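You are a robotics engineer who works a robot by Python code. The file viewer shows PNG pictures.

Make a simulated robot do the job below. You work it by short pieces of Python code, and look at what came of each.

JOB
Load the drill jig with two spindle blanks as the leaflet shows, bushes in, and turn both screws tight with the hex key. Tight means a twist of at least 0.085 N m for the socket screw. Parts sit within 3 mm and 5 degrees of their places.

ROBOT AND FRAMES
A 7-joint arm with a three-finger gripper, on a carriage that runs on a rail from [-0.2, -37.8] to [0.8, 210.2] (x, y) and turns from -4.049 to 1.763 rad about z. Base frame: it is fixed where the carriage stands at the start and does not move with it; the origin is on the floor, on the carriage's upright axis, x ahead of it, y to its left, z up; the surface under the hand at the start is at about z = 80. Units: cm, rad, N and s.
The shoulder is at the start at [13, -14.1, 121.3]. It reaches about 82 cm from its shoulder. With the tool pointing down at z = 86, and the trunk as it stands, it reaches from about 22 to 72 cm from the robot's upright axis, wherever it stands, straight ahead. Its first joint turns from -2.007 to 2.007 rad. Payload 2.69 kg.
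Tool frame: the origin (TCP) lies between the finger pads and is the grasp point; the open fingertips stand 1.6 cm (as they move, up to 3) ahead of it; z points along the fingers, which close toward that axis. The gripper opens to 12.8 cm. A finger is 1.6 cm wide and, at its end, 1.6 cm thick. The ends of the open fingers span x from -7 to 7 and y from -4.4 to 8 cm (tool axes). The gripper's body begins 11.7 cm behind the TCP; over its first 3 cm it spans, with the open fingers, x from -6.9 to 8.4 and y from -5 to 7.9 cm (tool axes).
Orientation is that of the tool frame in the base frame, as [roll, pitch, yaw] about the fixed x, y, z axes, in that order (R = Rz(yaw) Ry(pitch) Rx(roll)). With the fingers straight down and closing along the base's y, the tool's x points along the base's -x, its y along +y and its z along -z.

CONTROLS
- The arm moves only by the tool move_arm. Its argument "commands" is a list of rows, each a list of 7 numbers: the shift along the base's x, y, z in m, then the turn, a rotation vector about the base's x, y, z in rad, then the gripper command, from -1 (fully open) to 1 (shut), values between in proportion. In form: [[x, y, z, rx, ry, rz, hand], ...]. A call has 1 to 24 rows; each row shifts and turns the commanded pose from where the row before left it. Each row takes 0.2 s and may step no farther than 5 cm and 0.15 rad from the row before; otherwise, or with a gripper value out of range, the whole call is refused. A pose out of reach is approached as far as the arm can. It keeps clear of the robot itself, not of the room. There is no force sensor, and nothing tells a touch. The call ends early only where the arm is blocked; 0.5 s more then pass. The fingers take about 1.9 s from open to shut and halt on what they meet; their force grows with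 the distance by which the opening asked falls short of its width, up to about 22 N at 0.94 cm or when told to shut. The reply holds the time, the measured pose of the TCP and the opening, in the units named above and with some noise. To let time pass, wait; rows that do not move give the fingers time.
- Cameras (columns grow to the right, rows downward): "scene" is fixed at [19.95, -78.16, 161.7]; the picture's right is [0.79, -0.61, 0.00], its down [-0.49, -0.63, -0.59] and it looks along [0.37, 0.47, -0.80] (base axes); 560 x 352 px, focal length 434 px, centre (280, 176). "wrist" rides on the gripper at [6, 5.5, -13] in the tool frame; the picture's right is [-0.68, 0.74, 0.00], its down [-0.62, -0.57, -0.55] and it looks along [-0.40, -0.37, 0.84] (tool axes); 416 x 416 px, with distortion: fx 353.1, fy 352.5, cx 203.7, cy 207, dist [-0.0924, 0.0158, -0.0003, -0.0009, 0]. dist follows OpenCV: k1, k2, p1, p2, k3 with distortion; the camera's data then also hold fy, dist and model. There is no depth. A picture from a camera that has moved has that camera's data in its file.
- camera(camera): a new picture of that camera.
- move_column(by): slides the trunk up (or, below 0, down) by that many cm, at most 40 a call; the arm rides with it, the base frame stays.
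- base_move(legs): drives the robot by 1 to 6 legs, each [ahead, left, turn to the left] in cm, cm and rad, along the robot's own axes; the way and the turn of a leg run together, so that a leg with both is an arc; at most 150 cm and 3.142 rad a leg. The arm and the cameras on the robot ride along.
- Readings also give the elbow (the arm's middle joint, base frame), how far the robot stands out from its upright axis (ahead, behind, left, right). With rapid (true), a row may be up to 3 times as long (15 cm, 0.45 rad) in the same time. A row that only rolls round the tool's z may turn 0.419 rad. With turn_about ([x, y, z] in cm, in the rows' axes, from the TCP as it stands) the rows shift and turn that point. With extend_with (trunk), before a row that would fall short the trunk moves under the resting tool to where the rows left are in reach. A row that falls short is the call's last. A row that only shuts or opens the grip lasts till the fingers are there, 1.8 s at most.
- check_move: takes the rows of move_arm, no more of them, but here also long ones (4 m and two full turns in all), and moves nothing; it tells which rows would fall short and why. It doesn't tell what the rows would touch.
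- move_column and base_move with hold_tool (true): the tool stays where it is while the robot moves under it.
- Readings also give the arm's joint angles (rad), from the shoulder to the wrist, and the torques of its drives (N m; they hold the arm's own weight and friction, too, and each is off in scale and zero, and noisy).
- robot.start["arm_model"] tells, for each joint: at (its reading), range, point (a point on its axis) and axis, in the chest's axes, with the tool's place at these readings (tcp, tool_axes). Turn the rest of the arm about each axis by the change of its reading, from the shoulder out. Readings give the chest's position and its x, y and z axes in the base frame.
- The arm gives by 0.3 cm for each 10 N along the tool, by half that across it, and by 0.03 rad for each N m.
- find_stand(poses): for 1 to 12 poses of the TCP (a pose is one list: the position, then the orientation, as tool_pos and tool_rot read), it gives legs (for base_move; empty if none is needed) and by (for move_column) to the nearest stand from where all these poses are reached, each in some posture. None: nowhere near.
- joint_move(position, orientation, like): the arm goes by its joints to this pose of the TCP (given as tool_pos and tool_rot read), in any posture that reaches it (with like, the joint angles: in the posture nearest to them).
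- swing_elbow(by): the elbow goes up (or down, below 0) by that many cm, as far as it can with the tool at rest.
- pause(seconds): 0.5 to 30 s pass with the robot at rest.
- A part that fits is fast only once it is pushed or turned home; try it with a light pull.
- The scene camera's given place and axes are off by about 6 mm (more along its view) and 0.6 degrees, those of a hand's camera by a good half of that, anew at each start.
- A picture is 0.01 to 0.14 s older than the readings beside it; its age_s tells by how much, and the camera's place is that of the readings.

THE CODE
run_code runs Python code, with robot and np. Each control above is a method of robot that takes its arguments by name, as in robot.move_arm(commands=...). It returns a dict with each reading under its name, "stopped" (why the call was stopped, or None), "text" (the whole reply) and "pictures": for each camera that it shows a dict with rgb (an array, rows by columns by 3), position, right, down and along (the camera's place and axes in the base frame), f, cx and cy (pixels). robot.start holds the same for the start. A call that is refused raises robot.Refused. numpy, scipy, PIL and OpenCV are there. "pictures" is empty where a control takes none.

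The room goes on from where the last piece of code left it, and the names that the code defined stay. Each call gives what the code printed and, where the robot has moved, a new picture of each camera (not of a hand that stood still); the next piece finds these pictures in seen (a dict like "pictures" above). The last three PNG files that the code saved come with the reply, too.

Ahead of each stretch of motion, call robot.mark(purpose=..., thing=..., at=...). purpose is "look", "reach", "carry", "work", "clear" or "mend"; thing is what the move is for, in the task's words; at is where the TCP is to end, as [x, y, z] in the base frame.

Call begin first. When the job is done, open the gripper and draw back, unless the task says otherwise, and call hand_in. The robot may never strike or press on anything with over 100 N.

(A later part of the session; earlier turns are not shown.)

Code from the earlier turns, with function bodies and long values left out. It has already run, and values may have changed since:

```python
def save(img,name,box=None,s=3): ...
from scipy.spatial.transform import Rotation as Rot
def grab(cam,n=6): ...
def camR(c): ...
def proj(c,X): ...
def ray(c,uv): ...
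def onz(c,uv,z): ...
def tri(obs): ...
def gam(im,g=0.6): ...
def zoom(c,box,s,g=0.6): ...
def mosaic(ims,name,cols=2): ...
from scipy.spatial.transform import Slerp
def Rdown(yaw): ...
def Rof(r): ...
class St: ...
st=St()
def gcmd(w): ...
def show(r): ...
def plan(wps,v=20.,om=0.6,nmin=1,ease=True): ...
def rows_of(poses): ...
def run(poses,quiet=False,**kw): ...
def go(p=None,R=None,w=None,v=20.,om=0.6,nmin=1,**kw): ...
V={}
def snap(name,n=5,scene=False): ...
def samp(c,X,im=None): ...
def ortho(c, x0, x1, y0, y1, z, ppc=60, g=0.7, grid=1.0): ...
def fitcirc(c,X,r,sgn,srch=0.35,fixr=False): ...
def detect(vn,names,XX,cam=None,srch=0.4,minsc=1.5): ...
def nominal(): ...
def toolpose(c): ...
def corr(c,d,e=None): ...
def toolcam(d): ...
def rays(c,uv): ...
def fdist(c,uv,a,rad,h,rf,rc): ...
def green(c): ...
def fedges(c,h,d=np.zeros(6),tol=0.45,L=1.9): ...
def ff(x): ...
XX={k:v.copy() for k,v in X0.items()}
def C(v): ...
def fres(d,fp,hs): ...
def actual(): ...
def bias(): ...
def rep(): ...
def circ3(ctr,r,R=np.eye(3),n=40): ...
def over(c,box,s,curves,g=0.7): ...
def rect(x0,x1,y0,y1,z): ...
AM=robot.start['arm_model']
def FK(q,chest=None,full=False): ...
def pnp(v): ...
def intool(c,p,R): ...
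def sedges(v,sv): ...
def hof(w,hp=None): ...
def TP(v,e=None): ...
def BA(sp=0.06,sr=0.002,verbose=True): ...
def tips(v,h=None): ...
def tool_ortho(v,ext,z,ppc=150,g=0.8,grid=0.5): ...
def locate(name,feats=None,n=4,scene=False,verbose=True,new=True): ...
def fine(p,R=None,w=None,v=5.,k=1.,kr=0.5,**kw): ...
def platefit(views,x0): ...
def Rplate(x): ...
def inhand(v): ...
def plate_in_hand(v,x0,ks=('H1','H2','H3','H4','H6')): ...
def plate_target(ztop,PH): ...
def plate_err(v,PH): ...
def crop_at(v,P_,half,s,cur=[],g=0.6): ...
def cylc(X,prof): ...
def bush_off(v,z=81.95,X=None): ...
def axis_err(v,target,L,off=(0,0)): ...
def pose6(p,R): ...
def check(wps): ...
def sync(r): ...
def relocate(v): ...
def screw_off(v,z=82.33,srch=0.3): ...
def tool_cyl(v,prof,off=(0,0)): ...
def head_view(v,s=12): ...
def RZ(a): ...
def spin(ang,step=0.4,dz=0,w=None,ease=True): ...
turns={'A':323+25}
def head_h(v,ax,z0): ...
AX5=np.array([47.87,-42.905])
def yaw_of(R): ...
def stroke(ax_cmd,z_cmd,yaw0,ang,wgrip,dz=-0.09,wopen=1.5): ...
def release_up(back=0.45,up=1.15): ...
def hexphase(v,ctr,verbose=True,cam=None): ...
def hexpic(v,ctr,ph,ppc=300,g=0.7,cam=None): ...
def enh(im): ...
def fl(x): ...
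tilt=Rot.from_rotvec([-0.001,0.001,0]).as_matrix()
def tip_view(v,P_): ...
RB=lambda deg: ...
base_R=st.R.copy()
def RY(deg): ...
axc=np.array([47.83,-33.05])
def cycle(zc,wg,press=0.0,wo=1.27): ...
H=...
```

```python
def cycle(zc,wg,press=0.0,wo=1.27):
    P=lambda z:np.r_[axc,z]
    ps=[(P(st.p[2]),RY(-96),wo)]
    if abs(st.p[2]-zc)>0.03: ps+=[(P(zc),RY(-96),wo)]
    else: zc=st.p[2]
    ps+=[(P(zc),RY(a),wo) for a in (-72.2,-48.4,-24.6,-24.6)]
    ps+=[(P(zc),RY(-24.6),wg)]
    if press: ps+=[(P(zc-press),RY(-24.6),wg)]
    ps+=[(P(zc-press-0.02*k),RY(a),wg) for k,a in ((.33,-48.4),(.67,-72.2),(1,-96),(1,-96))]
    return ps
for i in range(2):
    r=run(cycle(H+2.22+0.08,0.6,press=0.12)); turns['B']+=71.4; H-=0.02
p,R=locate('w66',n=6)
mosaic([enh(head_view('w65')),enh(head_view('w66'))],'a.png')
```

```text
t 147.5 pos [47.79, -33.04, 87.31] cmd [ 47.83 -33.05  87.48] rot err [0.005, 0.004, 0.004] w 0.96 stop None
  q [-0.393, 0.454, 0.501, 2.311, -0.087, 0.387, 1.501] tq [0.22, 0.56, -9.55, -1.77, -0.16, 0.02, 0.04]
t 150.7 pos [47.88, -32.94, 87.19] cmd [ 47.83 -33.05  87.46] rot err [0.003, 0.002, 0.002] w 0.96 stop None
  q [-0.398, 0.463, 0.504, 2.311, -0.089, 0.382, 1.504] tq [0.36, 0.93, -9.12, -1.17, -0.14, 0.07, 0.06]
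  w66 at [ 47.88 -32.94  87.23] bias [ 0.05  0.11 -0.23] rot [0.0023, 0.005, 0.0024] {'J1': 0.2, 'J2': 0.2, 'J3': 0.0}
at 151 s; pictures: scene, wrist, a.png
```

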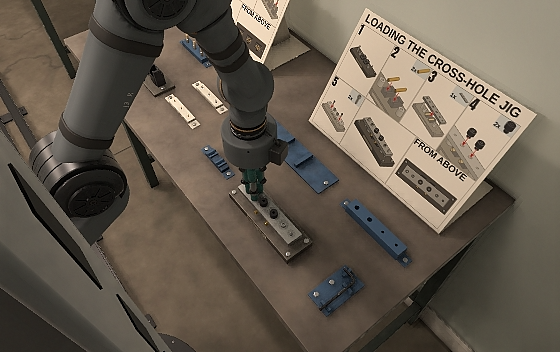

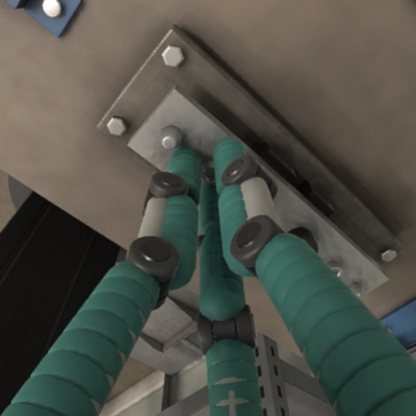

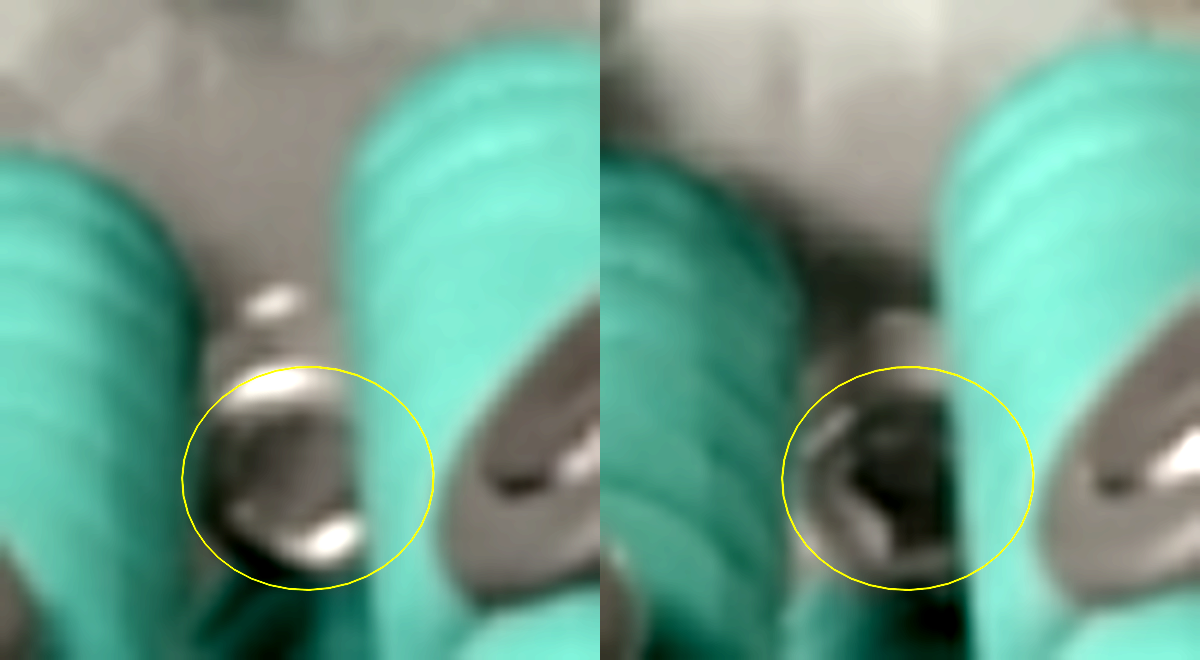

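```python
AX2=np.array([47.88,-32.935])
def cyc(n,zc,wg,wo=1.27):
    out=[]
    for i in range(n):
        ps=cycle(zc,wg,0,wo)
        ps=[(np.r_[axc,zc],Q,w) for _,Q,w in ps] if abs(st.p[2]-zc)<0.06 else ps
        r=run(ps,quiet=True); out.append((r['grip_width'],r['tool_pos'][2],r['joint torques'][6])); turns['B']+=71.4
    print(out); show(r)
cyc(5,87.48,0.78)
p,R=locate('w67',n=8)
mosaic([enh(head_view('w66')),enh(head_view('w67')),enh(ortho(C('w66'),46.9,48.9,-33.9,-31.9,85.06,300,0.6,0.5)),enh(ortho(C('w67'),46.9,48.9,-33.9,-31.9,85.06,300,0.6,0.5))],'a.png')
```

```text
[(0.96, 87.22, 0.06), (0.96, 87.19, 0.0), (1.0, 87.41, -0.04), (0.95, 87.37, -0.07), (0.95, 87.43, 0.04)]
t 165.4 pos [47.83, -33.07, 87.43] cmd [ 47.83 -33.05  87.48] rot err [0.001, 0.009, -0.003] w 0.95 stop None
  q [-0.415, 0.483, 0.506, 2.299, -0.101, 0.403, 1.503] tq [-0.39, -0.51, -11.26, -3.67, 0.18, -0.5, 0.04]
  w67 at [ 47.93 -32.97  87.37] bias [ 0.1   0.08 -0.11] rot [0.0047, 0.0109, 0.0008] {'J1': 0.1, 'J2': 0.7, 'J3': 0.1, 'pin1': 0.1}
at 165 s; pictures: scene, wrist, a.png
```

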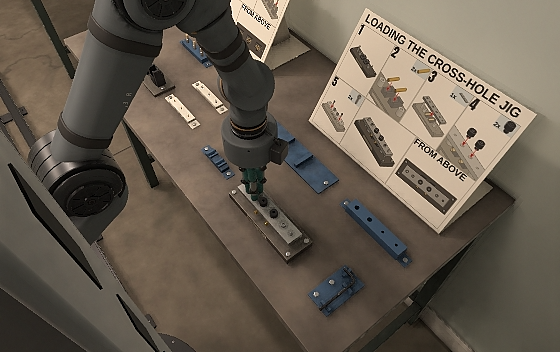

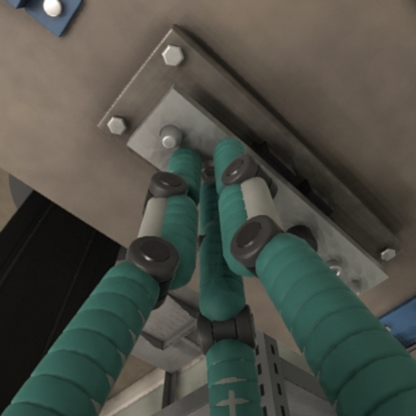

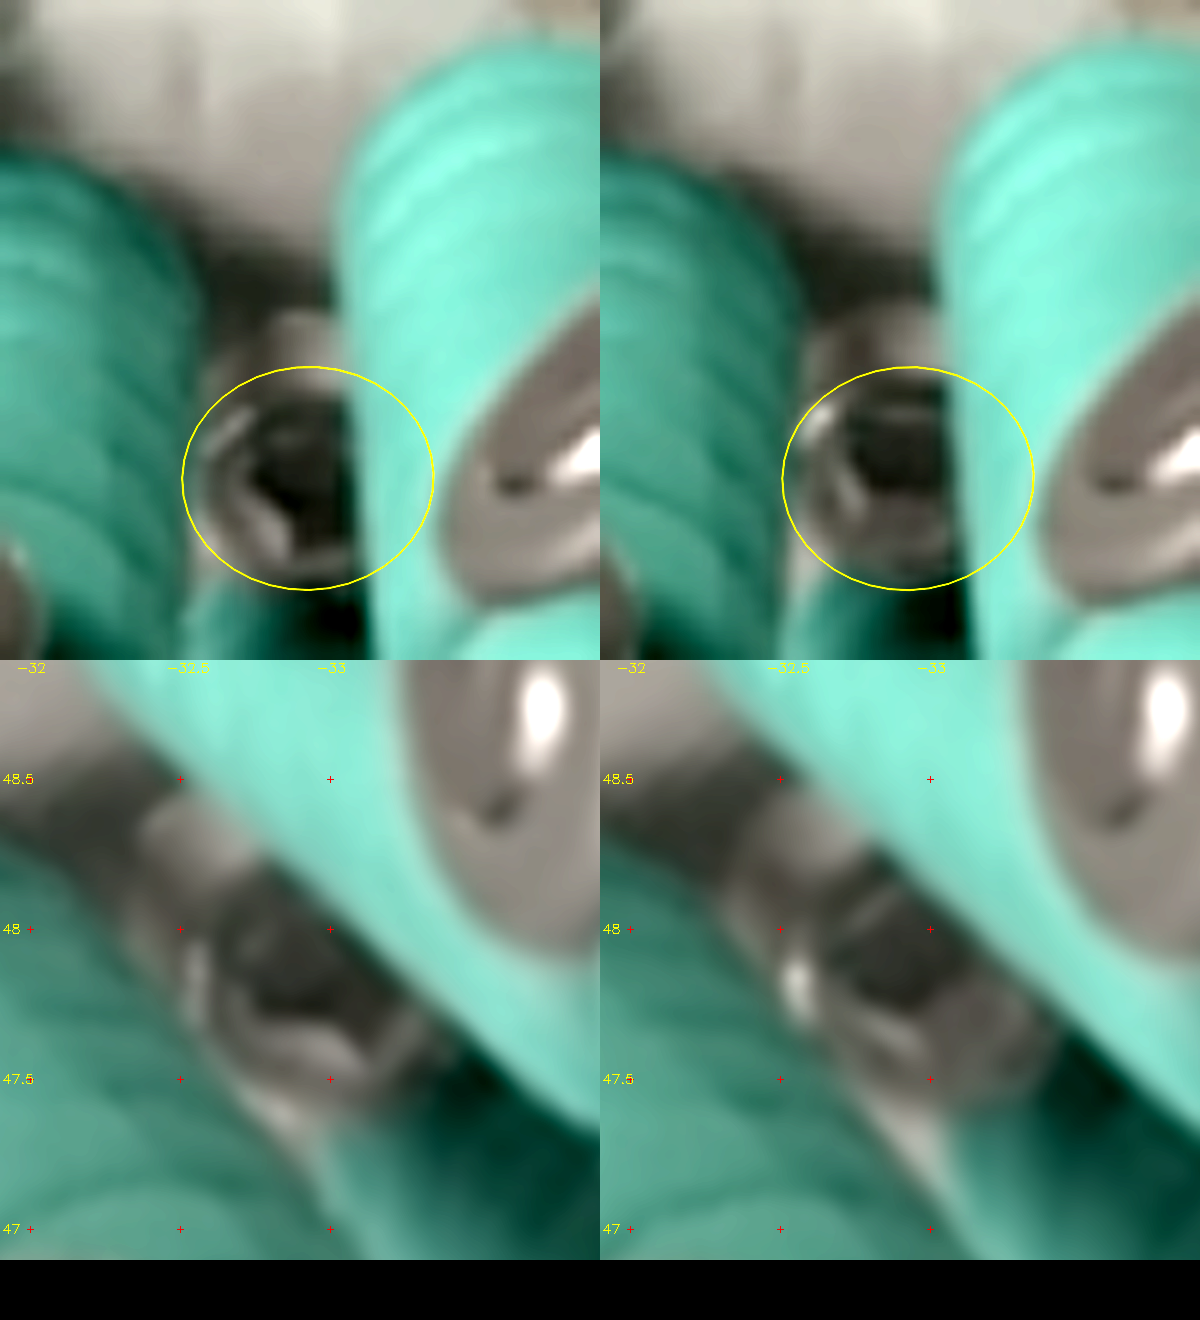

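```python
go(st.p+[0,0,0.25],v=1,nmin=2)
p,R=locate('w68',n=8)
mosaic([enh(head_view('w67')),enh(head_view('w68')),enh(ortho(C('w67'),46.9,48.9,-33.9,-31.9,85.06,300,0.6,0.5)),enh(ortho(C('w68'),46.9,48.9,-33.9,-31.9,85.06,300,0.6,0.5))],'a.png')
```

```text
t 166.1 pos [47.93, -32.93, 87.55] cmd [ 47.83 -33.05  87.73] rot err [0.001, 0.006, 0.002] w 0.95 stop None
  q [-0.414, 0.482, 0.497, 2.3, -0.103, 0.407, 1.496] tq [0.68, -0.57, -11.58, -3.07, 0.09, -0.14, -0.05]
  w68 at [ 47.93 -32.96  87.52] bias [ 0.1   0.09 -0.21] rot [0.0036, 0.0103, 0.0042] {'J1': 0.1, 'J2': 0.4, 'J3': 0.1, 'pin1': 0.4}
at 166 s; pictures: scene, wrist, a.png
```

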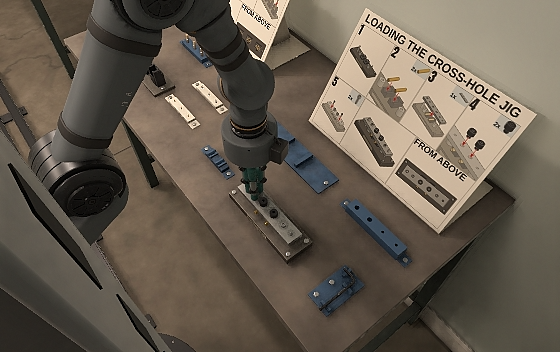

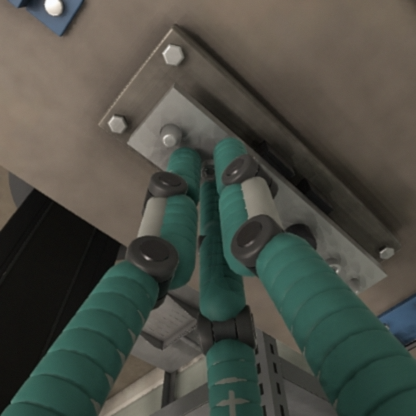

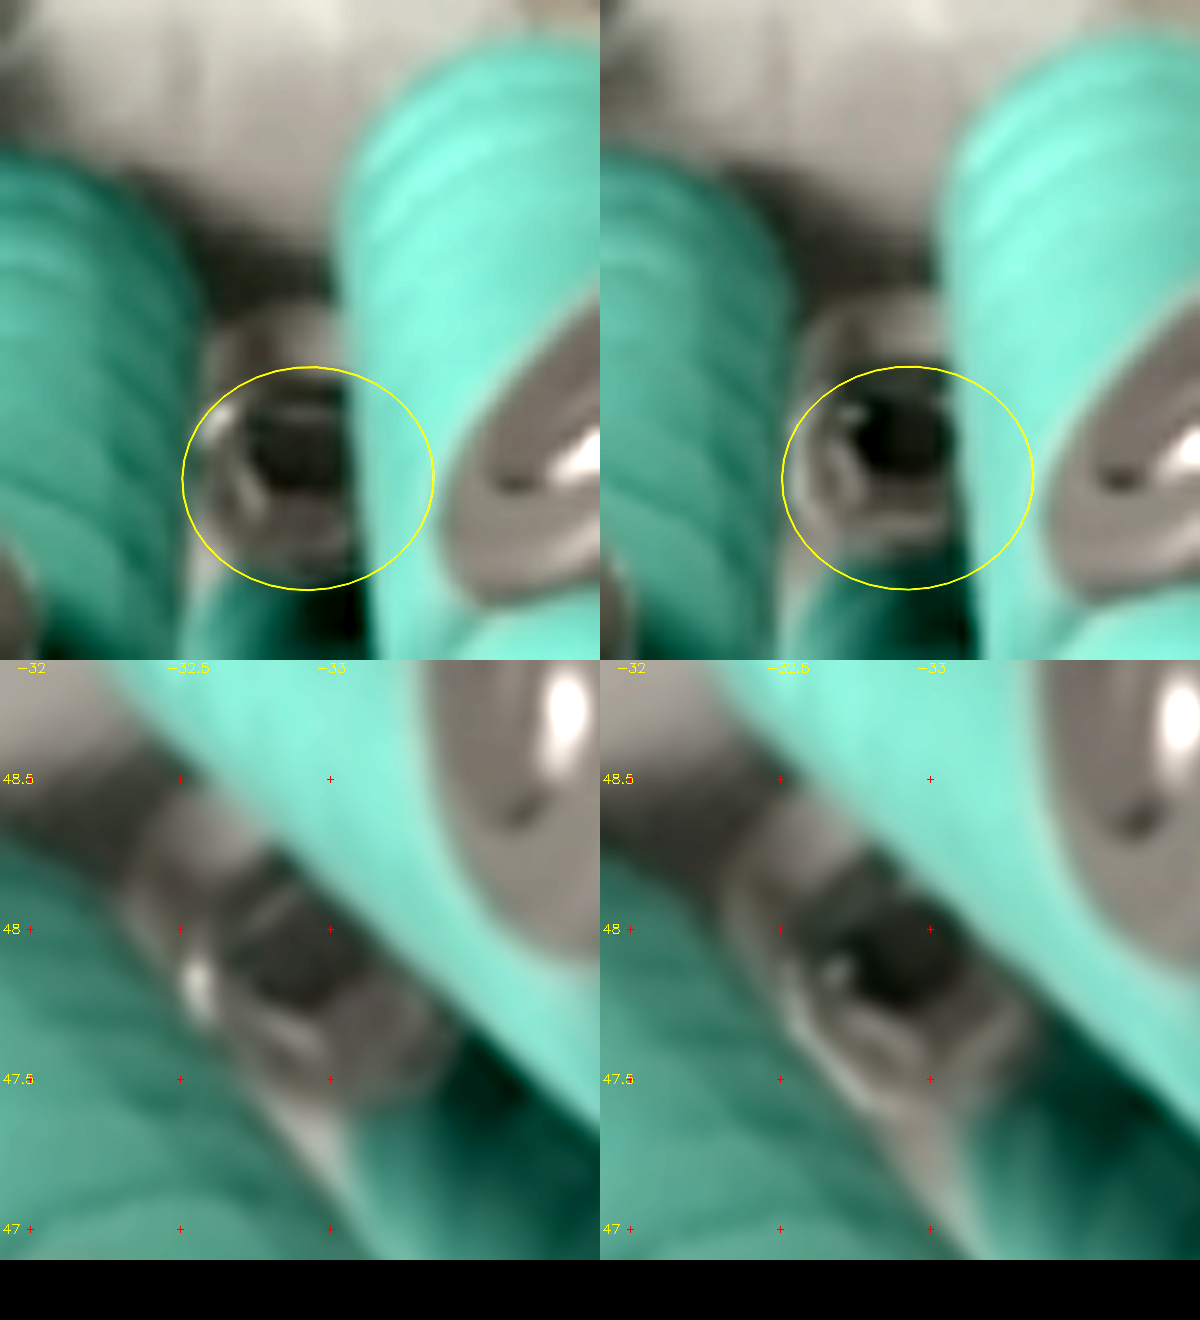

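```python
axc=np.array([47.78,-33.04])
P=lambda z:np.r_[axc,z]
ps=[(st.p.copy(),RY(-96),1.35),(P(87.48),RY(-96),1.35)]+[(P(87.48),RY(a),1.35) for a in (-72.2,-48.4,-24.6)]
run(ps)
p,R=locate('w69',n=10)
print('tip centre',p+R[:,2]*2.5)
head_h('w69',AX2,85.0)
mosaic([enh(head_view('w69')),enh(ortho(C('w69'),46.9,48.9,-33.9,-31.9,85.0,300,0.6,0.5))],'a.png')
```

```text
t 167.7 pos [48.04, -32.86, 87.29] cmd [ 47.78 -33.04  87.48] rot err [-0.003, 0.006, 0.009] w 1.32 stop None
  q [-0.232, 0.194, 0.487, 2.346, -0.108, 0.365, 0.38] tq [0.05, -0.55, -9.0, -1.57, 0.16, 0.24, -0.03]
  w69 at [ 48.01 -32.84  87.35] bias [ 0.23  0.2  -0.13] rot [-0.0058, 0.0068, 0.0087] {'J1': 0.0, 'J2': 0.1, 'PR2': 0.1, 'BH1': 0.0, 'BH2': 0.1}
tip centre [ 47.99 -32.86  84.85]
w69 head top (z, side) by socket/rim [(np.float64(84.981), -0.031), (np.float64(85.132), 0.014)] 2.1 2.1
at 168 s; pictures: scene, wrist, a.png
```

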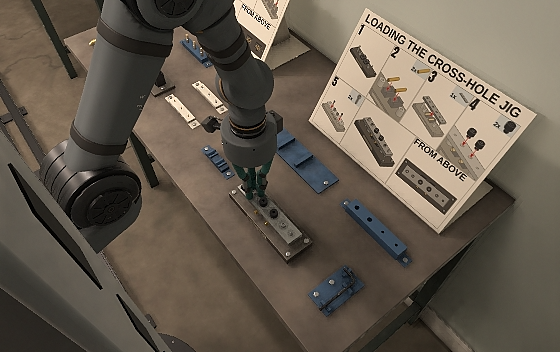

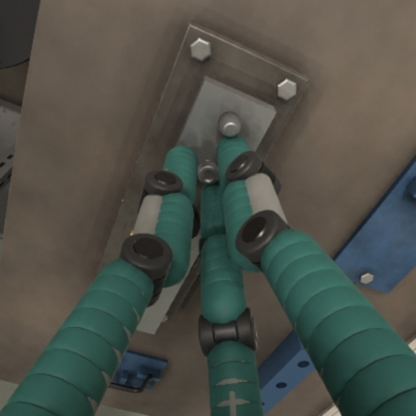

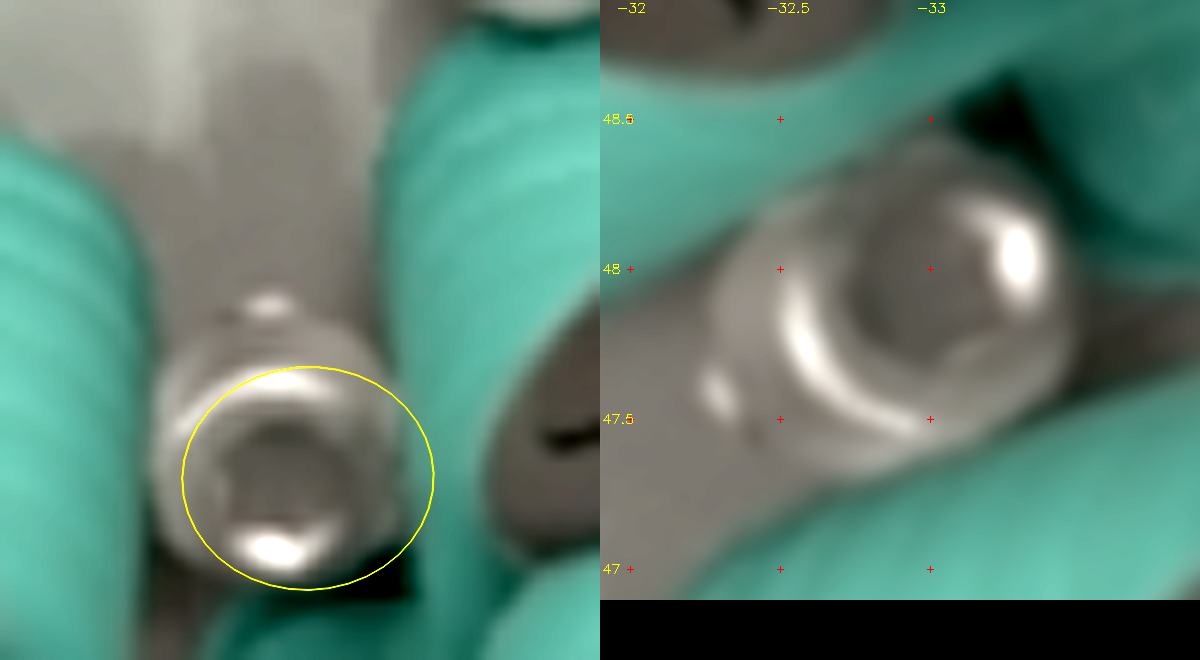

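```python
axc=np.array([47.75,-33.08])
def cyc2(n,zc,wg,wo=1.35,last_back=True):
    """starts open at the wound-back end"""
    P=np.r_[axc,zc]; out=[]
    for i in range(n):
        ps=[(P,RY(-24.6),wo)]*int(np.linalg.norm(st.p-P)>0.01)+[(P,RY(-24.6),wg)]+[(P,RY(a),wg) for a in (-48.4,-72.2,-96)]
        r=run(ps,quiet=True); out.append((r['grip_width'],r['tool_pos'],r['joint torques'][6])); turns['B']+=71.4
        ps=[(P,RY(-96),wo)]+([(P,RY(a),wo) for a in (-72.2,-48.4,-24.6)] if (i<n-1 or last_back) else [])
        r=run(ps,quiet=True); out[-1]+=(r['tool_pos'],)
    for o_ in out: print(o_)
    show(r)
cyc2(5,87.48,0.6)
p,R=locate('w70',n=10)
print('tip centre',p+R[:,2]*2.5)
head_h('w70',AX2,85.0)
mosaic([enh(head_view('w69')),enh(head_view('w70')),enh(ortho(C('w69'),46.9,48.9,-33.9,-31.9,85.0,300,0.6,0.5)),enh(ortho(C('w70'),46.9,48.9,-33.9,-31.9,85.0,300,0.6,0.5))],'a.png')
```

```text
(1.02, [47.79, -32.89, 87.29], 0.04, [47.85, -33.17, 87.42])
(0.96, [47.82, -33.02, 87.25], 0.01, [47.85, -33.06, 87.4])
(1.0, [47.78, -32.92, 87.33], 0.03, [47.89, -33.19, 87.32])
(0.94, [47.98, -33.02, 87.33], 0.02, [47.96, -33.07, 87.35])
(0.97, [47.99, -33.01, 87.32], 0.06, [47.95, -33.14, 87.3])
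t 184.3 pos [47.95, -33.14, 87.3] cmd [ 47.75 -33.08  87.48] rot err [-0.001, 0.002, 0.008] w 1.3 stop None
  q [-0.246, 0.225, 0.485, 2.353, -0.098, 0.353, 0.358] tq [-0.08, 0.3, -10.06, -1.56, 0.03, 0.0, 0.02]
  w70 at [ 47.87 -33.    87.31] bias [ 0.12  0.08 -0.17] rot [-0.0018, 0.0037, 0.0081] {'J1': 0.1, 'J2': 0.1, 'PR2': 0.1, 'BH2': 0.1}
tip centre [ 47.86 -33.01  84.81]
w70 head top (z, side) by socket/rim [(np.float64(84.943), 0.054), (np.float64(85.021), 0.006)] 2.6 1.6
at 184 s; pictures: scene, wrist, a.png
```

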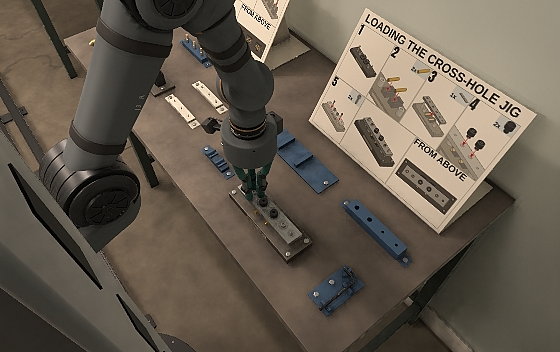

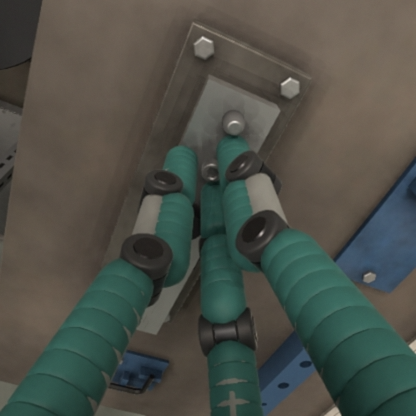

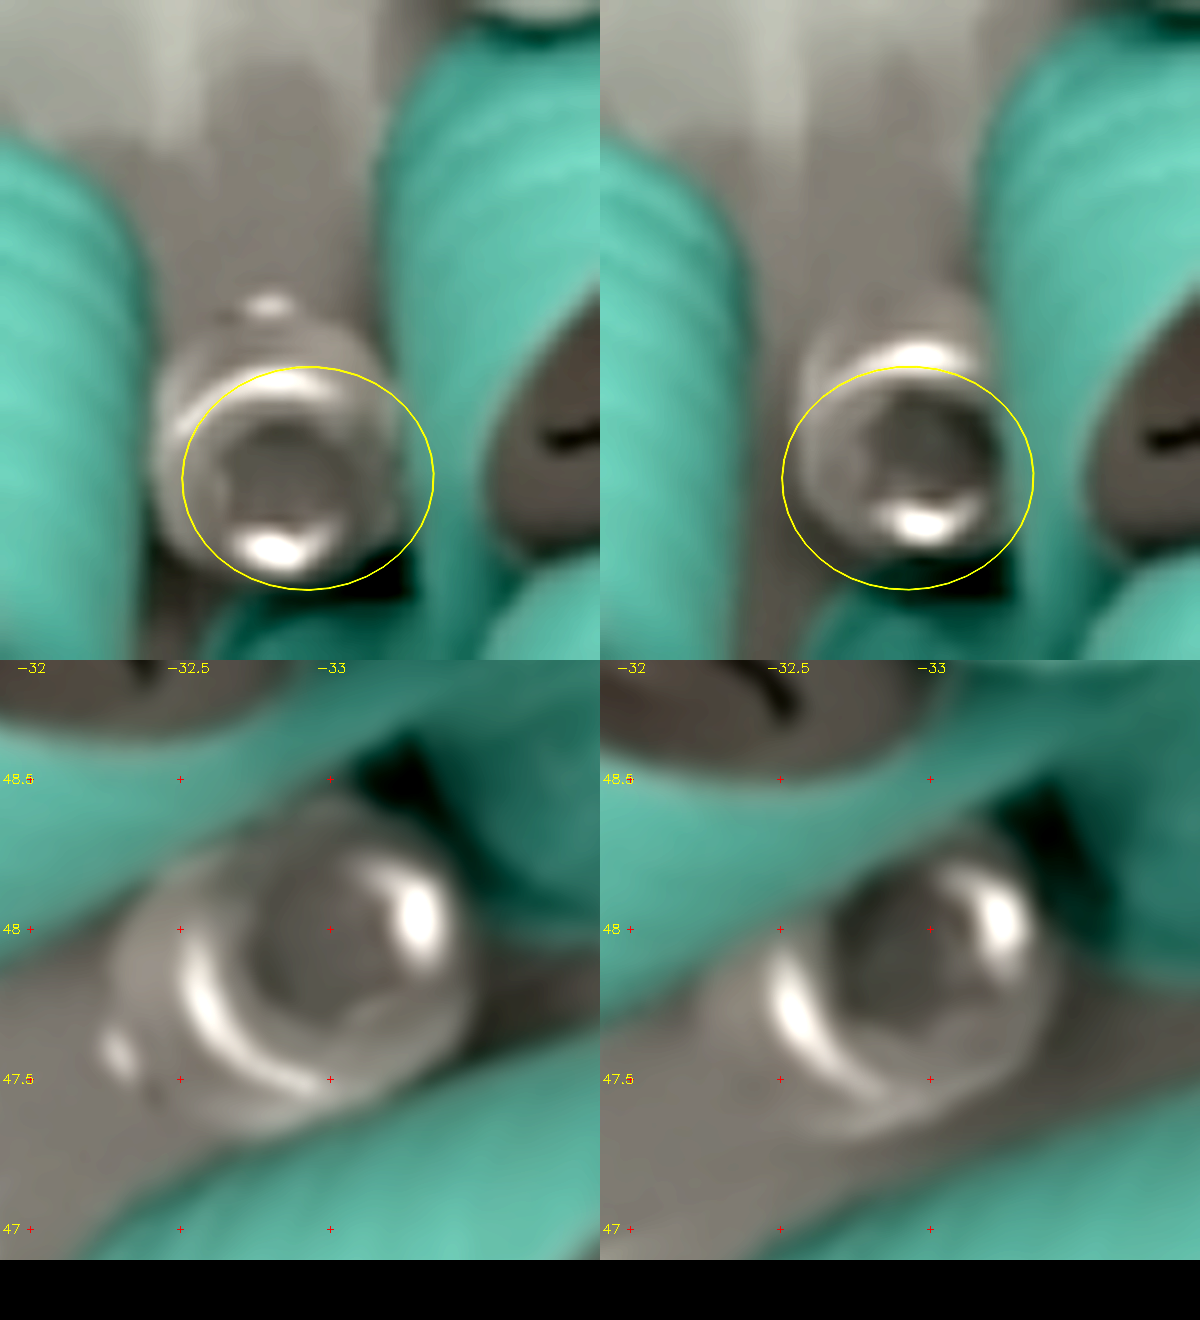

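```python
axc=np.array([47.76,-33.03])
cyc2(7,87.43,0.66)
p,R=locate('w71',n=12)
print('tip centre',p+R[:,2]*2.5, turns)
head_h('w71',AX2,84.92)
mosaic([enh(ortho(C(v),46.9,48.9,-33.9,-31.9,85.0,220,0.6,0.5)) for v in ('w69','w70','w71')],'a.png',3)
```

```text
(0.99, [47.86, -32.92, 87.14], 0.04, [47.75, -33.04, 87.36])
(0.96, [47.9, -32.88, 87.25], 0.04, [47.88, -33.04, 87.28])
(0.97, [47.77, -32.95, 87.15], 0.07, [47.86, -33.02, 87.32])
(1.01, [47.92, -33.1, 87.16], 0.0, [47.9, -32.9, 87.27])
(0.95, [47.85, -32.9, 87.27], 0.06, [47.87, -32.87, 87.31])
(1.0, [47.86, -32.9, 87.27], 0.08, [47.86, -32.95, 87.31])
(0.97, [47.87, -32.9, 87.27], 0.07, [47.84, -32.91, 87.31])
t 205.2 pos [47.84, -32.91, 87.31] cmd [ 47.76 -33.03  87.43] rot err [0.002, -0.001, 0.014] w 1.33 stop None
  q [-0.223, 0.188, 0.489, 2.358, -0.087, 0.34, 0.361] tq [0.08, -0.48, -8.46, -0.68, 0.16, 0.15, -0.03]
  w71 at [ 47.89 -32.95  87.29] bias [ 0.13  0.08 -0.14] rot [-0.0001, -0.0006, 0.0139] {'J1': 0.0, 'J2': 0.0, 'PR2': 0.1, 'BH1': 0.0, 'BH2': 0.0}
tip centre [ 47.89 -32.95  84.79] {'A': 1583, 'B': 1392.6000000000004}
w71 head top (z, side) by socket/rim [(np.float64(84.772), -0.038), (np.float64(84.896), 0.006)] 2.7 1.6
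at 205 s; pictures: scene, wrist, a.png
```

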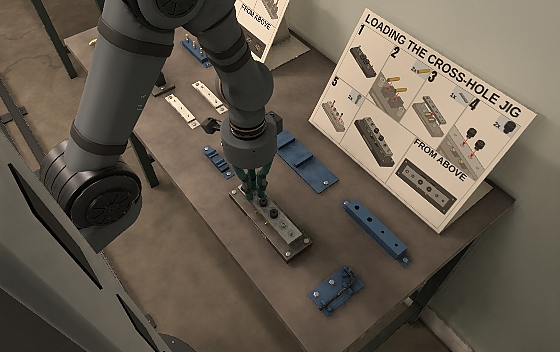

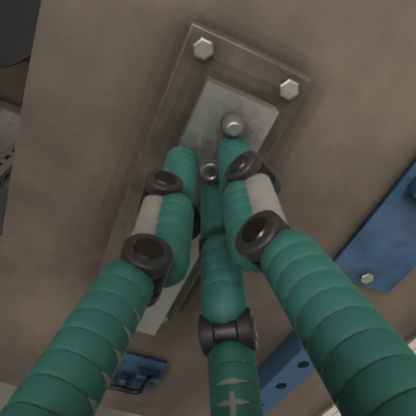

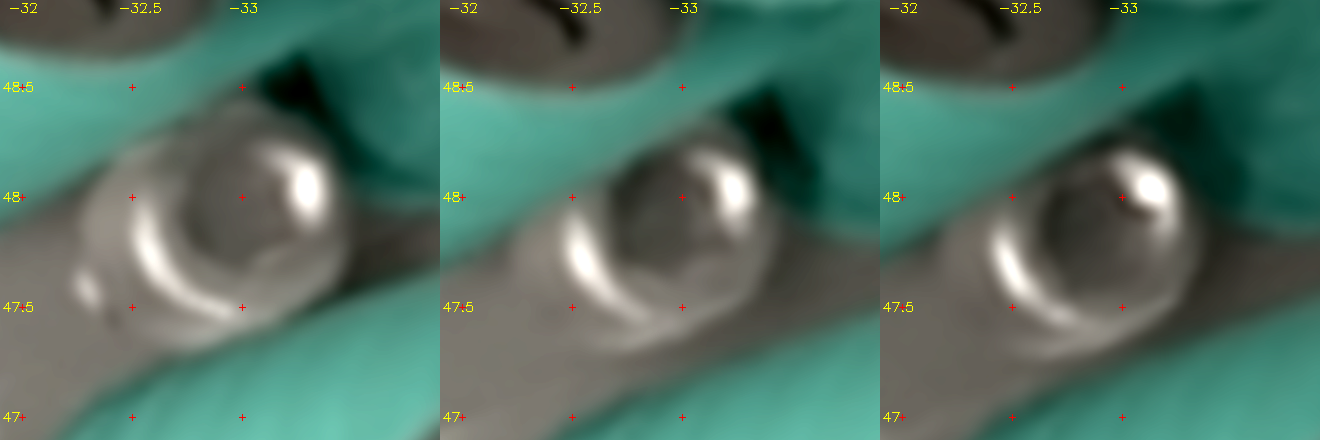

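```python
RANGE=np.array(AM['range'])
def ik_follow(q,poses,chest,W=np.array([1,1,1,1,1,1,1.])):
    out=[]
    for p,R in poses:
        for it in range(30):
            P_,Q,Ts=FK(q,chest,True)
            e=np.r_[(p-P_)/30,Rot.from_matrix(R@Q.T).as_rotvec()]
            if np.linalg.norm(e)<1e-4: break
            J=np.array([np.r_[np.cross(a,P_-pt)/30,a] for pt,a in Ts]).T
            free=np.ones(7)
            for _ in range(3):
                Jw=J*W*free; dq=W*free*(Jw.T@np.linalg.solve(Jw@Jw.T+1e-4*np.eye(6),e))
                bad=((q+dq>RANGE[:,1])|(q+dq<RANGE[:,0]))&(free>0)
                if not bad.any(): break
                free[bad]=0
            q=np.clip(q+dq*min(1,0.2/np.abs(dq).max()),RANGE[:,0],RANGE[:,1])
        out.append((q.copy(),np.linalg.norm(e),np.linalg.svd(J)[1][-1],Ts[3][0],Ts[5][0]))
    return out
def Ruse(theta,alpha):
    th,al=np.radians([theta,alpha]); z=np.array([np.cos(th)*np.cos(al),np.sin(th)*np.cos(al),-np.sin(al)]); x=np.array([-np.sin(th),np.cos(th),0]); return np.stack([x,np.cross(z,x),z],1)
def Rpick(alpha): return Rot.from_euler('x',alpha,degrees=True).as_matrix()@Rdown(np.pi)
KC=np.array([4.88,0.35,2.38])   # key corner in the tool frame
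def use_pose(ax,theta,alpha,ztip): R=Ruse(theta,alpha); return np.r_[ax,ztip+3.29]-R@KC,R
print(Rpick(12).round(2),Ruse(-90,30).round(2))
def interp(a,b,n):
    sl=Slerp([0,1],Rot.from_matrix([a[1],b[1]])); return [(a[0]+(b[0]-a[0])*t,sl(t).as_matrix()) for t in np.linspace(0,1,n+1)[1:]]
kp=np.array([52.3,-59.86,81.40])-Rpick(12)@KC; print('pick',kp)
q0=np.array(st.last['joint angles']); ch=np.array(st.last['chest position'])
pre=interp((st.p,st.R),(np.array([47.6,-45,93]),Rdown(np.radians(-110))),8)+interp((np.array([47.6,-45,93]),Rdown(np.radians(-110))),(kp,Rpick(12)),8)
for dz in (0,10,20):
    o1=ik_follow(q0,pre,ch+[0,0,dz]); print('dz',dz,'pick q',o1[-1][0],o1[-1][1:3])
    for al in (30,):
        up=interp((kp,Rpick(12)),use_pose(AX5,-90,al,90),12); o2=ik_follow(o1[-1][0],up,ch+[0,0,dz])
        for ths in (np.arange(-90,31,5),np.arange(-90,-181,-5)):
            o3=ik_follow(o2[-1][0],[use_pose(AX5,t,al,84.6) for t in ths],ch+[0,0,dz])
            for t,o_ in list(zip(ths,o3))[::4]: print('  al',al,'th',t,o_[0],'err %.3f sv %.2f'%o_[1:3],'elbow',o_[3].round(0),'wrist',o_[4].round(0))
```

```text
[[ 1.   -0.    0.  ]
 [-0.   -0.98  0.21]
 [-0.   -0.21 -0.98]] [[ 1.    0.    0.  ]
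 [ 0.   -0.5  -0.87]
 [ 0.    0.87 -0.5 ]]
pick [ 47.42 -60.01  83.8 ]
dz 0 pick q [0.11 0.7  0.82 1.83 0.04 0.76 1.94] (np.float64(2.6697069403233203e-06), np.float64(0.2873151245802259))
code100:17: RuntimeWarning: divide by zero encountered in scalar divide
  q=np.clip(q+dq*min(1,0.2/np.abs(dq).max()),RANGE[:,0],RANGE[:,1])
  al 30 th -90 [-1.55  1.43  1.55  0.59 -1.63  1.97  2.99] err 0.332 sv 0.25 elbow [ 35. -18. 110.] wrist [ 56. -16. 101.]
  al 30 th -70 [-1.55  1.43  1.28  1.01 -1.51  1.62  2.99] err 0.529 sv 0.28 elbow [ 35. -18. 118.] wrist [ 54. -16. 105.]
  al 30 th -50 [-1.55  1.43  0.84  1.61 -1.41  1.16  2.99] err 0.666 sv 0.31 elbow [ 30. -19. 130.] wrist [ 47. -17. 114.]
  al 30 th -30 [-1.55  1.43  0.58  1.94 -1.46  0.87  2.99] err 0.775 sv 0.25 elbow [ 25. -19. 135.] wrist [ 41. -17. 118.]
  al 30 th -10 [-1.55  1.43  0.44  2.12 -1.49  0.65  2.99] err 0.894 sv 0.19 elbow [ 21. -20. 137.] wrist [ 37. -18. 120.]
  al 30 th 10 [-1.55  1.43  0.38  2.19 -1.49  0.45  2.99] err 1.039 sv 0.14 elbow [ 20. -20. 138.] wrist [ 36. -18. 121.]
  al 30 th 30 [-1.55  1.43  0.38  2.19 -1.49  0.26  2.99] err 1.203 sv 0.11 elbow [ 20. -20. 138.] wrist [ 35. -18. 121.]
  al 30 th -90 [-1.55  1.43  1.55  0.59 -1.63  1.97  2.99] err 0.332 sv 0.25 elbow [ 35. -18. 110.] wrist [ 56. -16. 101.]
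  al 30 th -110 [-1.86  1.75  1.59  0.39 -1.64  2.14  2.99] err 0.000 sv 0.27 elbow [ 30. -19. 109.] wrist [ 52. -16. 103.]
  al 30 th -130 [-1.31  1.26  1.57  0.44 -1.67  2.44  3.  ] err 0.000 sv 0.25 elbow [ 39. -21. 110.] wrist [ 61. -19. 103.]
  al 30 th -150 [-0.76  0.74  1.54  0.5  -1.7   2.77  3.  ] err 0.000 sv 0.17 elbow [ 46. -26. 110.] wrist [ 68. -25. 103.]
  al 30 th -170 [-0.62  0.75  1.51  0.5  -1.61  2.86  3.  ] err 0.153 sv 0.17 elbow [ 47. -32. 111.] wrist [ 70. -34. 105.]
dz 10 pick q [0.34 0.38 1.09 1.83 0.31 0.45 1.9 ] (np.float64(3.5650871643608606e-06), np.float64(0.18621099678991254))
  al 30 th -90 [-0.49 -0.04  1.33  2.03  2.26 -1.11  2.11] err 0.000 sv 0.27 elbow [ 45. -16. 126.] wrist [ 43. -16. 103.]
  al 30 th -70 [-0.41 -0.27  1.43  2.35  1.79 -1.13  2.63] err 0.000 sv 0.26 elbow [ 43. -13. 124.] wrist [ 34. -20. 103.]
  al 30 th -50 [-0.04 -1.06  1.57  2.5   1.64 -1.13  2.99] err 0.000 sv 0.27 elbow [ 35. -11. 120.] wrist [ 27. -26. 103.]
  al 30 th -30 [ 0.57 -1.86  1.56  2.5   1.61 -1.28  2.99] err 0.000 sv 0.29 elbow [ 27. -18. 120.] wrist [ 22. -34. 103.]
  al 30 th -10 [ 1.15 -1.92  1.57  2.5   1.49 -2.07  2.99] err 0.000 sv 0.23 elbow [ 33. -32. 119.] wrist [ 21. -43. 103.]
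  al 30 th 10 [ 1.19 -1.14  1.61  2.53  0.95 -2.72  2.53] err 0.000 sv 0.09 elbow [ 40. -53. 118.] wrist [ 23. -52. 103.]
  al 30 th 30 [ 1.3  -0.86  1.41  2.31 -0.28 -1.71  1.62] err 0.000 sv 0.23 elbow [ 36. -65. 124.] wrist [ 27. -60. 103.]
  al 30 th -90 [-0.49 -0.04  1.33  2.03  2.26 -1.11  2.11] err 0.000 sv 0.27 elbow [ 45. -16. 126.] wrist [ 43. -16. 103.]
  al 30 th -110 [-0.5   0.11  1.36  1.65  2.74 -1.34  1.84] err 0.000 sv 0.27 elbow [ 46. -19. 125.] wrist [ 52. -16. 103.]
  al 30 th -130 [-0.72  0.53  1.38  1.45  2.84 -1.44  1.81] err 0.148 sv 0.25 elbow [ 46. -22. 125.] wrist [ 56. -20. 104.]
  al 30 th -150 [-0.72  0.53  1.38  1.45  2.84 -1.43  2.  ] err 0.432 sv 0.25 elbow [ 46. -22. 125.] wrist [ 56. -20. 104.]
  al 30 th -170 [-0.72  0.53  1.37  1.45  2.84 -1.43  2.19] err 0.725 sv 0.25 elbow [ 46. -22. 125.] wrist [ 56. -20. 104.]
dz 20 pick q [0.25 0.51 1.43 1.55 0.37 0.4  1.83] (np.float64(1.953896254354519e-05), np.float64(0.16431181724504437))
  al 30 th -90 [-0.81  0.47  1.68  1.62  2.14 -1.17  2.07] err 0.000 sv 0.24 elbow [ 43. -16. 126.] wrist [ 43. -16. 103.]
  al 30 th -70 [-0.82  0.49  1.74  1.94  1.65 -1.34  2.55] err 0.000 sv 0.27 elbow [ 43. -17. 125.] wrist [ 34. -20. 103.]
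  al 30 th -50 [-0.67  0.47  1.93  2.14  1.5  -1.96  2.99] err 0.000 sv 0.23 elbow [ 43. -23. 120.] wrist [ 27. -26. 103.]
  al 30 th -30 [-0.46  0.7   2.02  2.17  1.46 -2.68  3.  ] err 0.106 sv 0.11 elbow [ 44. -36. 117.] wrist [ 26. -32. 103.]
  al 30 th -10 [ 0.64 -0.83  2.01  2.19  1.42 -2.66  3.  ] err 0.126 sv 0.14 elbow [ 42. -42. 117.] wrist [ 24. -46. 103.]
  al 30 th 10 [ 1.1  -0.98  1.91  2.13  0.7  -2.48  2.3 ] err 0.000 sv 0.10 elbow [ 39. -54. 120.] wrist [ 23. -52. 103.]
  al 30 th 30 [ 1.34 -0.93  1.73  1.91 -0.29 -1.65  1.66] err 0.000 sv 0.25 elbow [ 35. -64. 125.] wrist [ 27. -60. 103.]
  al 30 th -90 [-0.81  0.47  1.68  1.62  2.14 -1.17  2.07] err 0.000 sv 0.24 elbow [ 43. -16. 126.] wrist [ 43. -16. 103.]
  al 30 th -110 [-0.72  0.43  1.74  1.18  2.7  -1.41  1.78] err 0.000 sv 0.20 elbow [ 44. -19. 125.] wrist [ 52. -16. 103.]
  al 30 th -130 [-0.8   0.59  1.76  1.02  2.83 -1.5   1.83] err 0.192 sv 0.18 elbow [ 44. -20. 124.] wrist [ 55. -18. 104.]
  al 30 th -150 [-0.8   0.59  1.76  1.02  2.83 -1.5   2.01] err 0.492 sv 0.18 elbow [ 44. -20. 124.] wrist [ 55. -18. 104.]
  al 30 th -170 [-0.89  0.79  1.72  1.02  2.83 -1.31  2.01] err 0.707 sv 0.20 elbow [ 43. -22. 125.] wrist [ 56. -21. 105.]
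at 205 s; pictures: none, as the robot has not moved
```

```python
print(st.last['text'])
c=grab('scene',4); save(c['f32'],'s.png') if False else None
```

```text
time_s: 205.2
tool_pos: [47.84, -32.91, 87.31]
tool_rot: [3.141, 0.001, 2.726]
grip_width: 1.33
joint angles: [-0.223, 0.188, 0.489, 2.358, -0.087, 0.34, 0.361]
joint torques: [0.08, -0.48, -8.46, -0.68, 0.16, 0.15, -0.03]
elbow: [37.88, -33.08, 136.59]
joints allow a turn about the tool's z of: [2.967, -3.665]
trunk travel left (down, up): [-74.5, 24.5]
robot x, y, heading: [-0.03, -37.03, -0.001]
stands out: [55.2, 21.9, 268.4, 21.9]
chest position: [-0.19, -37.22, 112.97]
chest axes: [[1.0, -0.0033, 0.0001], [0.0033, 1.0, 0.0002], [-0.0001, -0.0002, 1.0]]
at 205 s; pictures: none, as the robot has not moved
```

```python
c=grab('scene',5); save(c['rgb'],'s.png',s=2.5)
w_=grab('wrist',4); save(w_['rgb'],'w.png',s=2)
print(list(V.keys()))
print({k:np.round(v,2).tolist() for k,v in XX.items()})
```

```text
['w0', 'w1', 'w1s', 's0', 'w2', 'w2s', 'w3', 'w3s', 'w0s', 'w4', 'w5', 'w5s', 'w6', 'w6s', 'w7', 'w8', 'w8s', 'w9', 'w10', 'w11', 'w12', 'w13', 'w14', 'w15', 'w16', 'w17', 'w18', 'w19', 'w20', 'w20s', 'w21', 'w21s', 'w22', 'w22s', 'w23', 'w23s', 'w24', 'w25', 'w25s', 'w26', 'w27', 'w28', 'w29', 'w30', 'w30s', 'w31', 'w32', 'w33', 'w34', 'w35', 'w36', 'w36s', 'w37', 'w37s', 'w38', 'w38s', 'w39', 'w40', 'w40s', 'w41', 'w42', 'w43', 'w44', 'w45', 'w46', 'w47', 'w48', 'w48s', 'w49', 'w50', 'w51', 'w51s', 'w52', 'w53', 'w53s', 'w54', 'w54s', 'w55', 'w56', 'w56s', 'w57', 'w58', 'w58s', 'w59', 'w59s', 'w60', 'w61', 'w62', 'w62s', 'w63', 'w64', 'w65', 'w66', 'w67', 'w68', 'w69', 'w70', 'w71']
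{'J1': [45.5, -28.31, 81.96], 'J2': [50.29, -28.33, 81.96], 'J3': [50.25, -47.46, 81.95], 'J4': [45.45, -47.47, 81.95], 'post1': [47.88, -32.93, 83.29], 'post2': [47.88, -42.89, 83.29], 'pin1': [47.89, -30.43, 85.17], 'pin2': [47.93, -45.24, 84.99], 'H1': [49.46, -24.78, 81.14], 'H2': [51.75, -23.78, 81.19], 'H3': [54.68, -22.52, 81.27], 'H4': [58.0, -21.1, 81.28], 'H5': [60.96, -19.83, 81.3], 'H6': [63.25, -18.83, 81.34], 'C1': [47.7, -23.54, 80.82], 'C2': [49.06, -26.86, 80.98], 'C3': [65.29, -19.76, 81.27], 'C4': [63.79, -16.67, 81.28], 'bush1': [53.31, -33.26, 81.84], 'bush2': [68.2, -25.13, 81.86], 'scr1': [70.27, -55.18, 82.14], 'scr2': [56.02, -63.06, 82.28], 'scr1t': [70.13, -55.25, 79.79], 'scr2t': [55.92, -63.07, 79.77], 'R1': [47.95, -12.65, 80.36], 'R2': [47.91, -22.22, 80.36], 'PR1': [63.94, -15.47, 80.63], 'PR2': [63.85, -38.44, 80.63], 'K1': [48.83, -56.95, 80.52], 'K2': [44.83, -56.94, 80.52], 'B0': [64.21, -45.46, 80.04], 'BH1': [63.85, -48.24, 82.18], 'BH2': [63.84, -52.04, 82.17], 'BH3': [63.83, -55.83, 82.17], 'BH4': [63.8, -59.61, 82.17], 'bl1a': [46.23, -15.55, 81.7], 'bl1b': [49.89, -15.65, 81.58], 'bl2a': [46.31, -19.13, 81.58], 'bl2b': [49.84, -19.24, 81.69], 'keyL': [43.39, -59.79, 81.3], 'keyS': [52.39, -56.68, 81.25], 'leafBL': [73.56, -20.82, 80.31], 'b1h': [53.27, -33.32, 81.97], 'b2h': [68.37, -25.1, 81.9], 'P2': [47.87, -32.94, 84.28], 'P3': [47.93, -36.15, 84.28], 'P4': [47.92, -39.74, 84.28], 'P5': [47.86, -42.92, 84.28]}
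at 205 s; pictures: s.png, w.png
```

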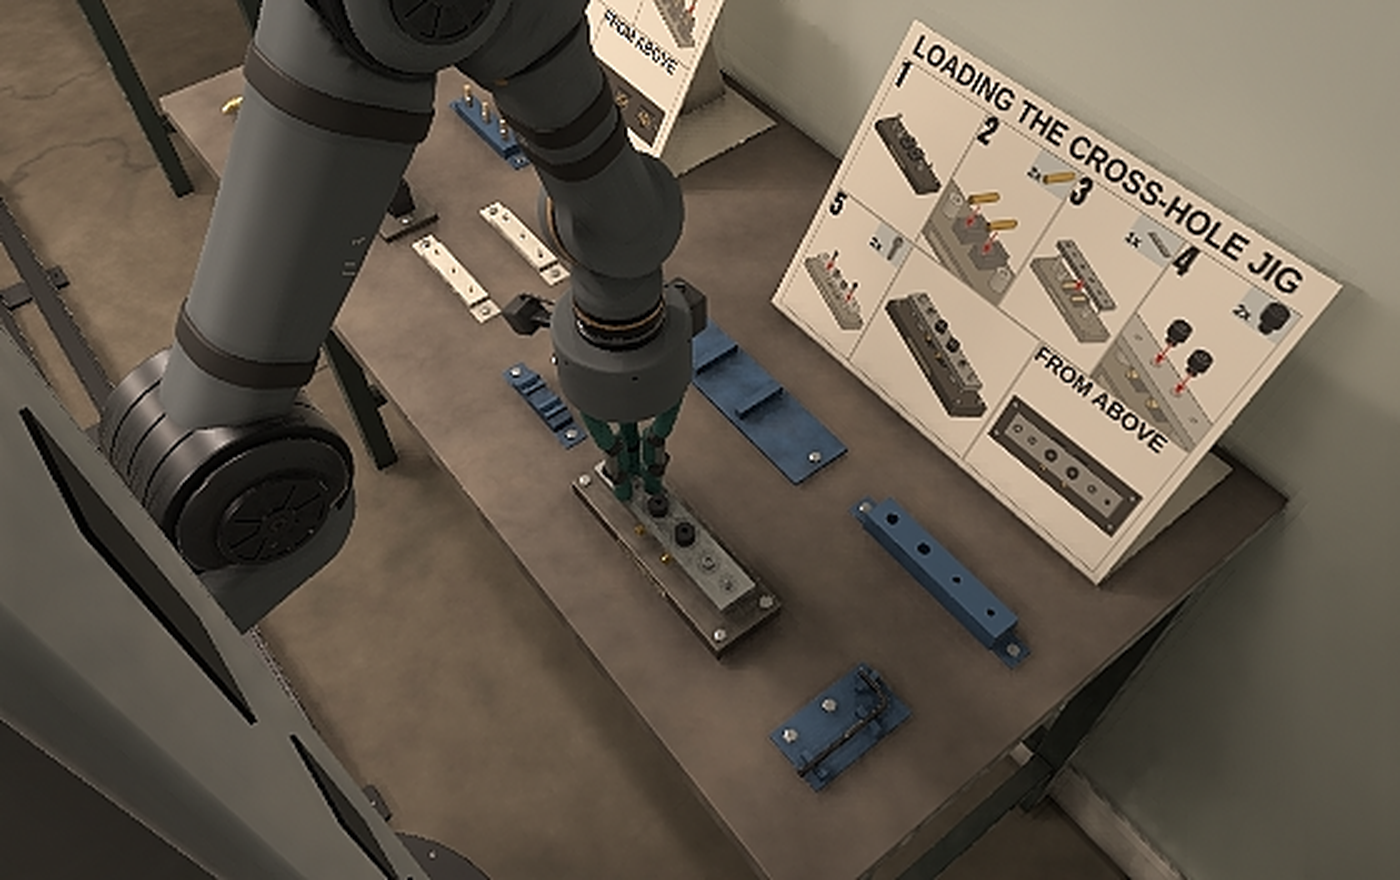

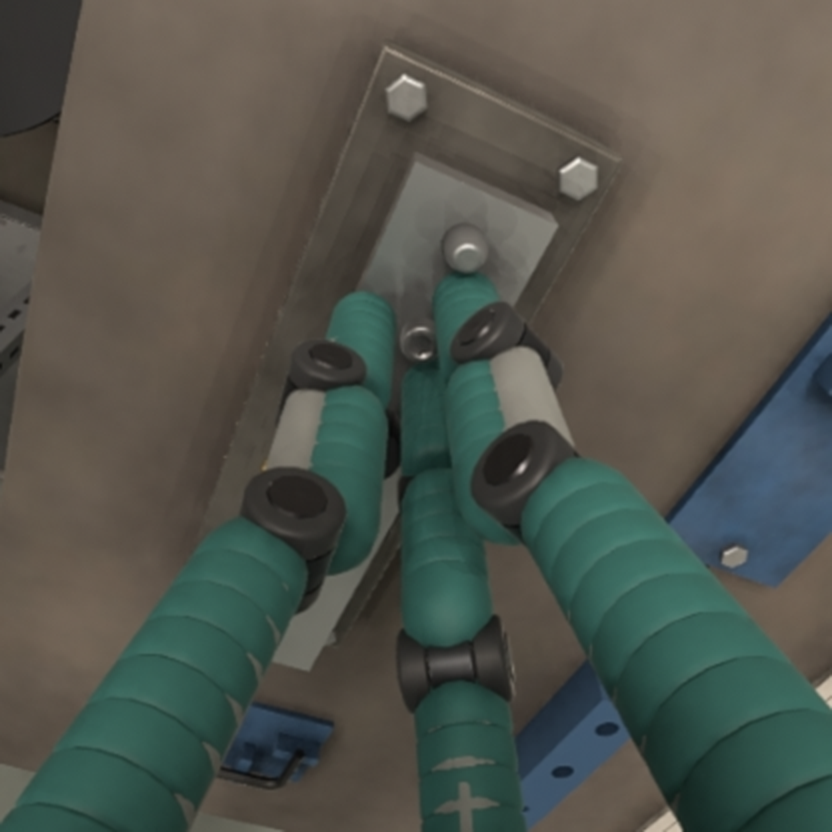

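```python
def chain(al,ths,ax=AX5):
    pk=np.array([47.42,-60.01,83.8]); Rp=Rpick(12)
    wps=[(st.p+[0,0,4],st.R),(np.array([47.5,-50,92.]),Rdown(np.radians(-110))),(pk+[0,-1,6],Rp),(pk,Rp),(pk+[0,0,8],Rp)]
    p,R=use_pose(ax,ths[0],al,87.5); wps.append((p,R))
    for t in ths: wps.append(use_pose(ax,t,al,84.6))
    return wps
for al in (12,30):
    for ths in ([-90,-105,-120,-135,-150,-165],[-60,-75,-90,-105,-120,-135,-150],[-30,-45,-60,-75,-90,-105,-120],[-120,-135,-150,-165,-180]):
        try: print(al,ths,check(chain(al,ths)),'\n')
        except Exception as e: print(al,ths,'ERR',e)
```

```text
12 [-90, -105, -120, -135, -150, -165] would fall short: row 6, 7, 8, 9, 10, 11, 12 (row 6: the arm would meet the robot's body; short by 10.6 cm and 0.82 rad; no clear posture reaches the last pose from here; it does with the tool turned by [0.14, -0.506, 0.0] rad about the base axes; with extend_with the robot looks for a place from which the rows are in reach) 

12 [-60, -75, -90, -105, -120, -135, -150] would fall short: row 6, 7, 8, 9, 10, 11, 12, 13 (row 6: joint 7 at its end (1 is at the shoulder); short by 9.6 cm and 0.89 rad; no clear posture reaches the last pose from here; it does with the tool turned by [0.14, -0.227, 0.0] rad about the base axes; with extend_with the robot looks for a place from which the rows are in reach) 

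12 [-30, -45, -60, -75, -90, -105, -120] would fall short: row 6, 7, 13 (row 6: the arm would meet the robot's body; short by 0.8 cm and 0.105 rad; another posture of the arm reaches the last pose; with extend_with the robot looks for a place from which the rows are in reach) 

12 [-120, -135, -150, -165, -180] would fall short: row 9, 10, 11 (row 9: joint 6, 7 at its end (1 is at the shoulder); short by 1.3 cm and 0.244 rad; no clear posture reaches the last pose from here; it does with the tool turned by [0.0, -0.524, 0.0] rad about the base axes; with extend_with the robot looks for a place from which the rows are in reach) 

30 [-90, -105, -120, -135, -150, -165] would fall short: row 6, 7, 8, 9, 10, 11, 12 (row 6: the arm would meet the robot's body; short by 8.7 cm and 0.541 rad; no clear posture reaches the last pose from here; it does with the tool turned by [0.07, -0.244, 0.0] rad about the base axes; with extend_with the robot looks for a place from which the rows are in reach) 

30 [-60, -75, -90, -105, -120, -135, -150] would fall short: row 6, 7, 8, 9, 10, 11, 12, 13 (row 6: the arm would meet the robot's body; short by 7.6 cm and 0.593 rad; another posture of the arm reaches the last pose; with extend_with the robot looks for a place from which the rows are in reach) 

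30 [-30, -45, -60, -75, -90, -105, -120] every row is in reach 

30 [-120, -135, -150, -165, -180] would fall short: row 10, 11 (row 10: joint 6, 7 at its end (1 is at the shoulder); short by 0.9 cm and 0.14 rad; no clear posture reaches the last pose from here; it does with the tool turned by [0.0, -0.262, 0.0] rad about the base axes; with extend_with the robot looks for a place from which the rows are in reach)
at 205 s; pictures: scene, wrist
```

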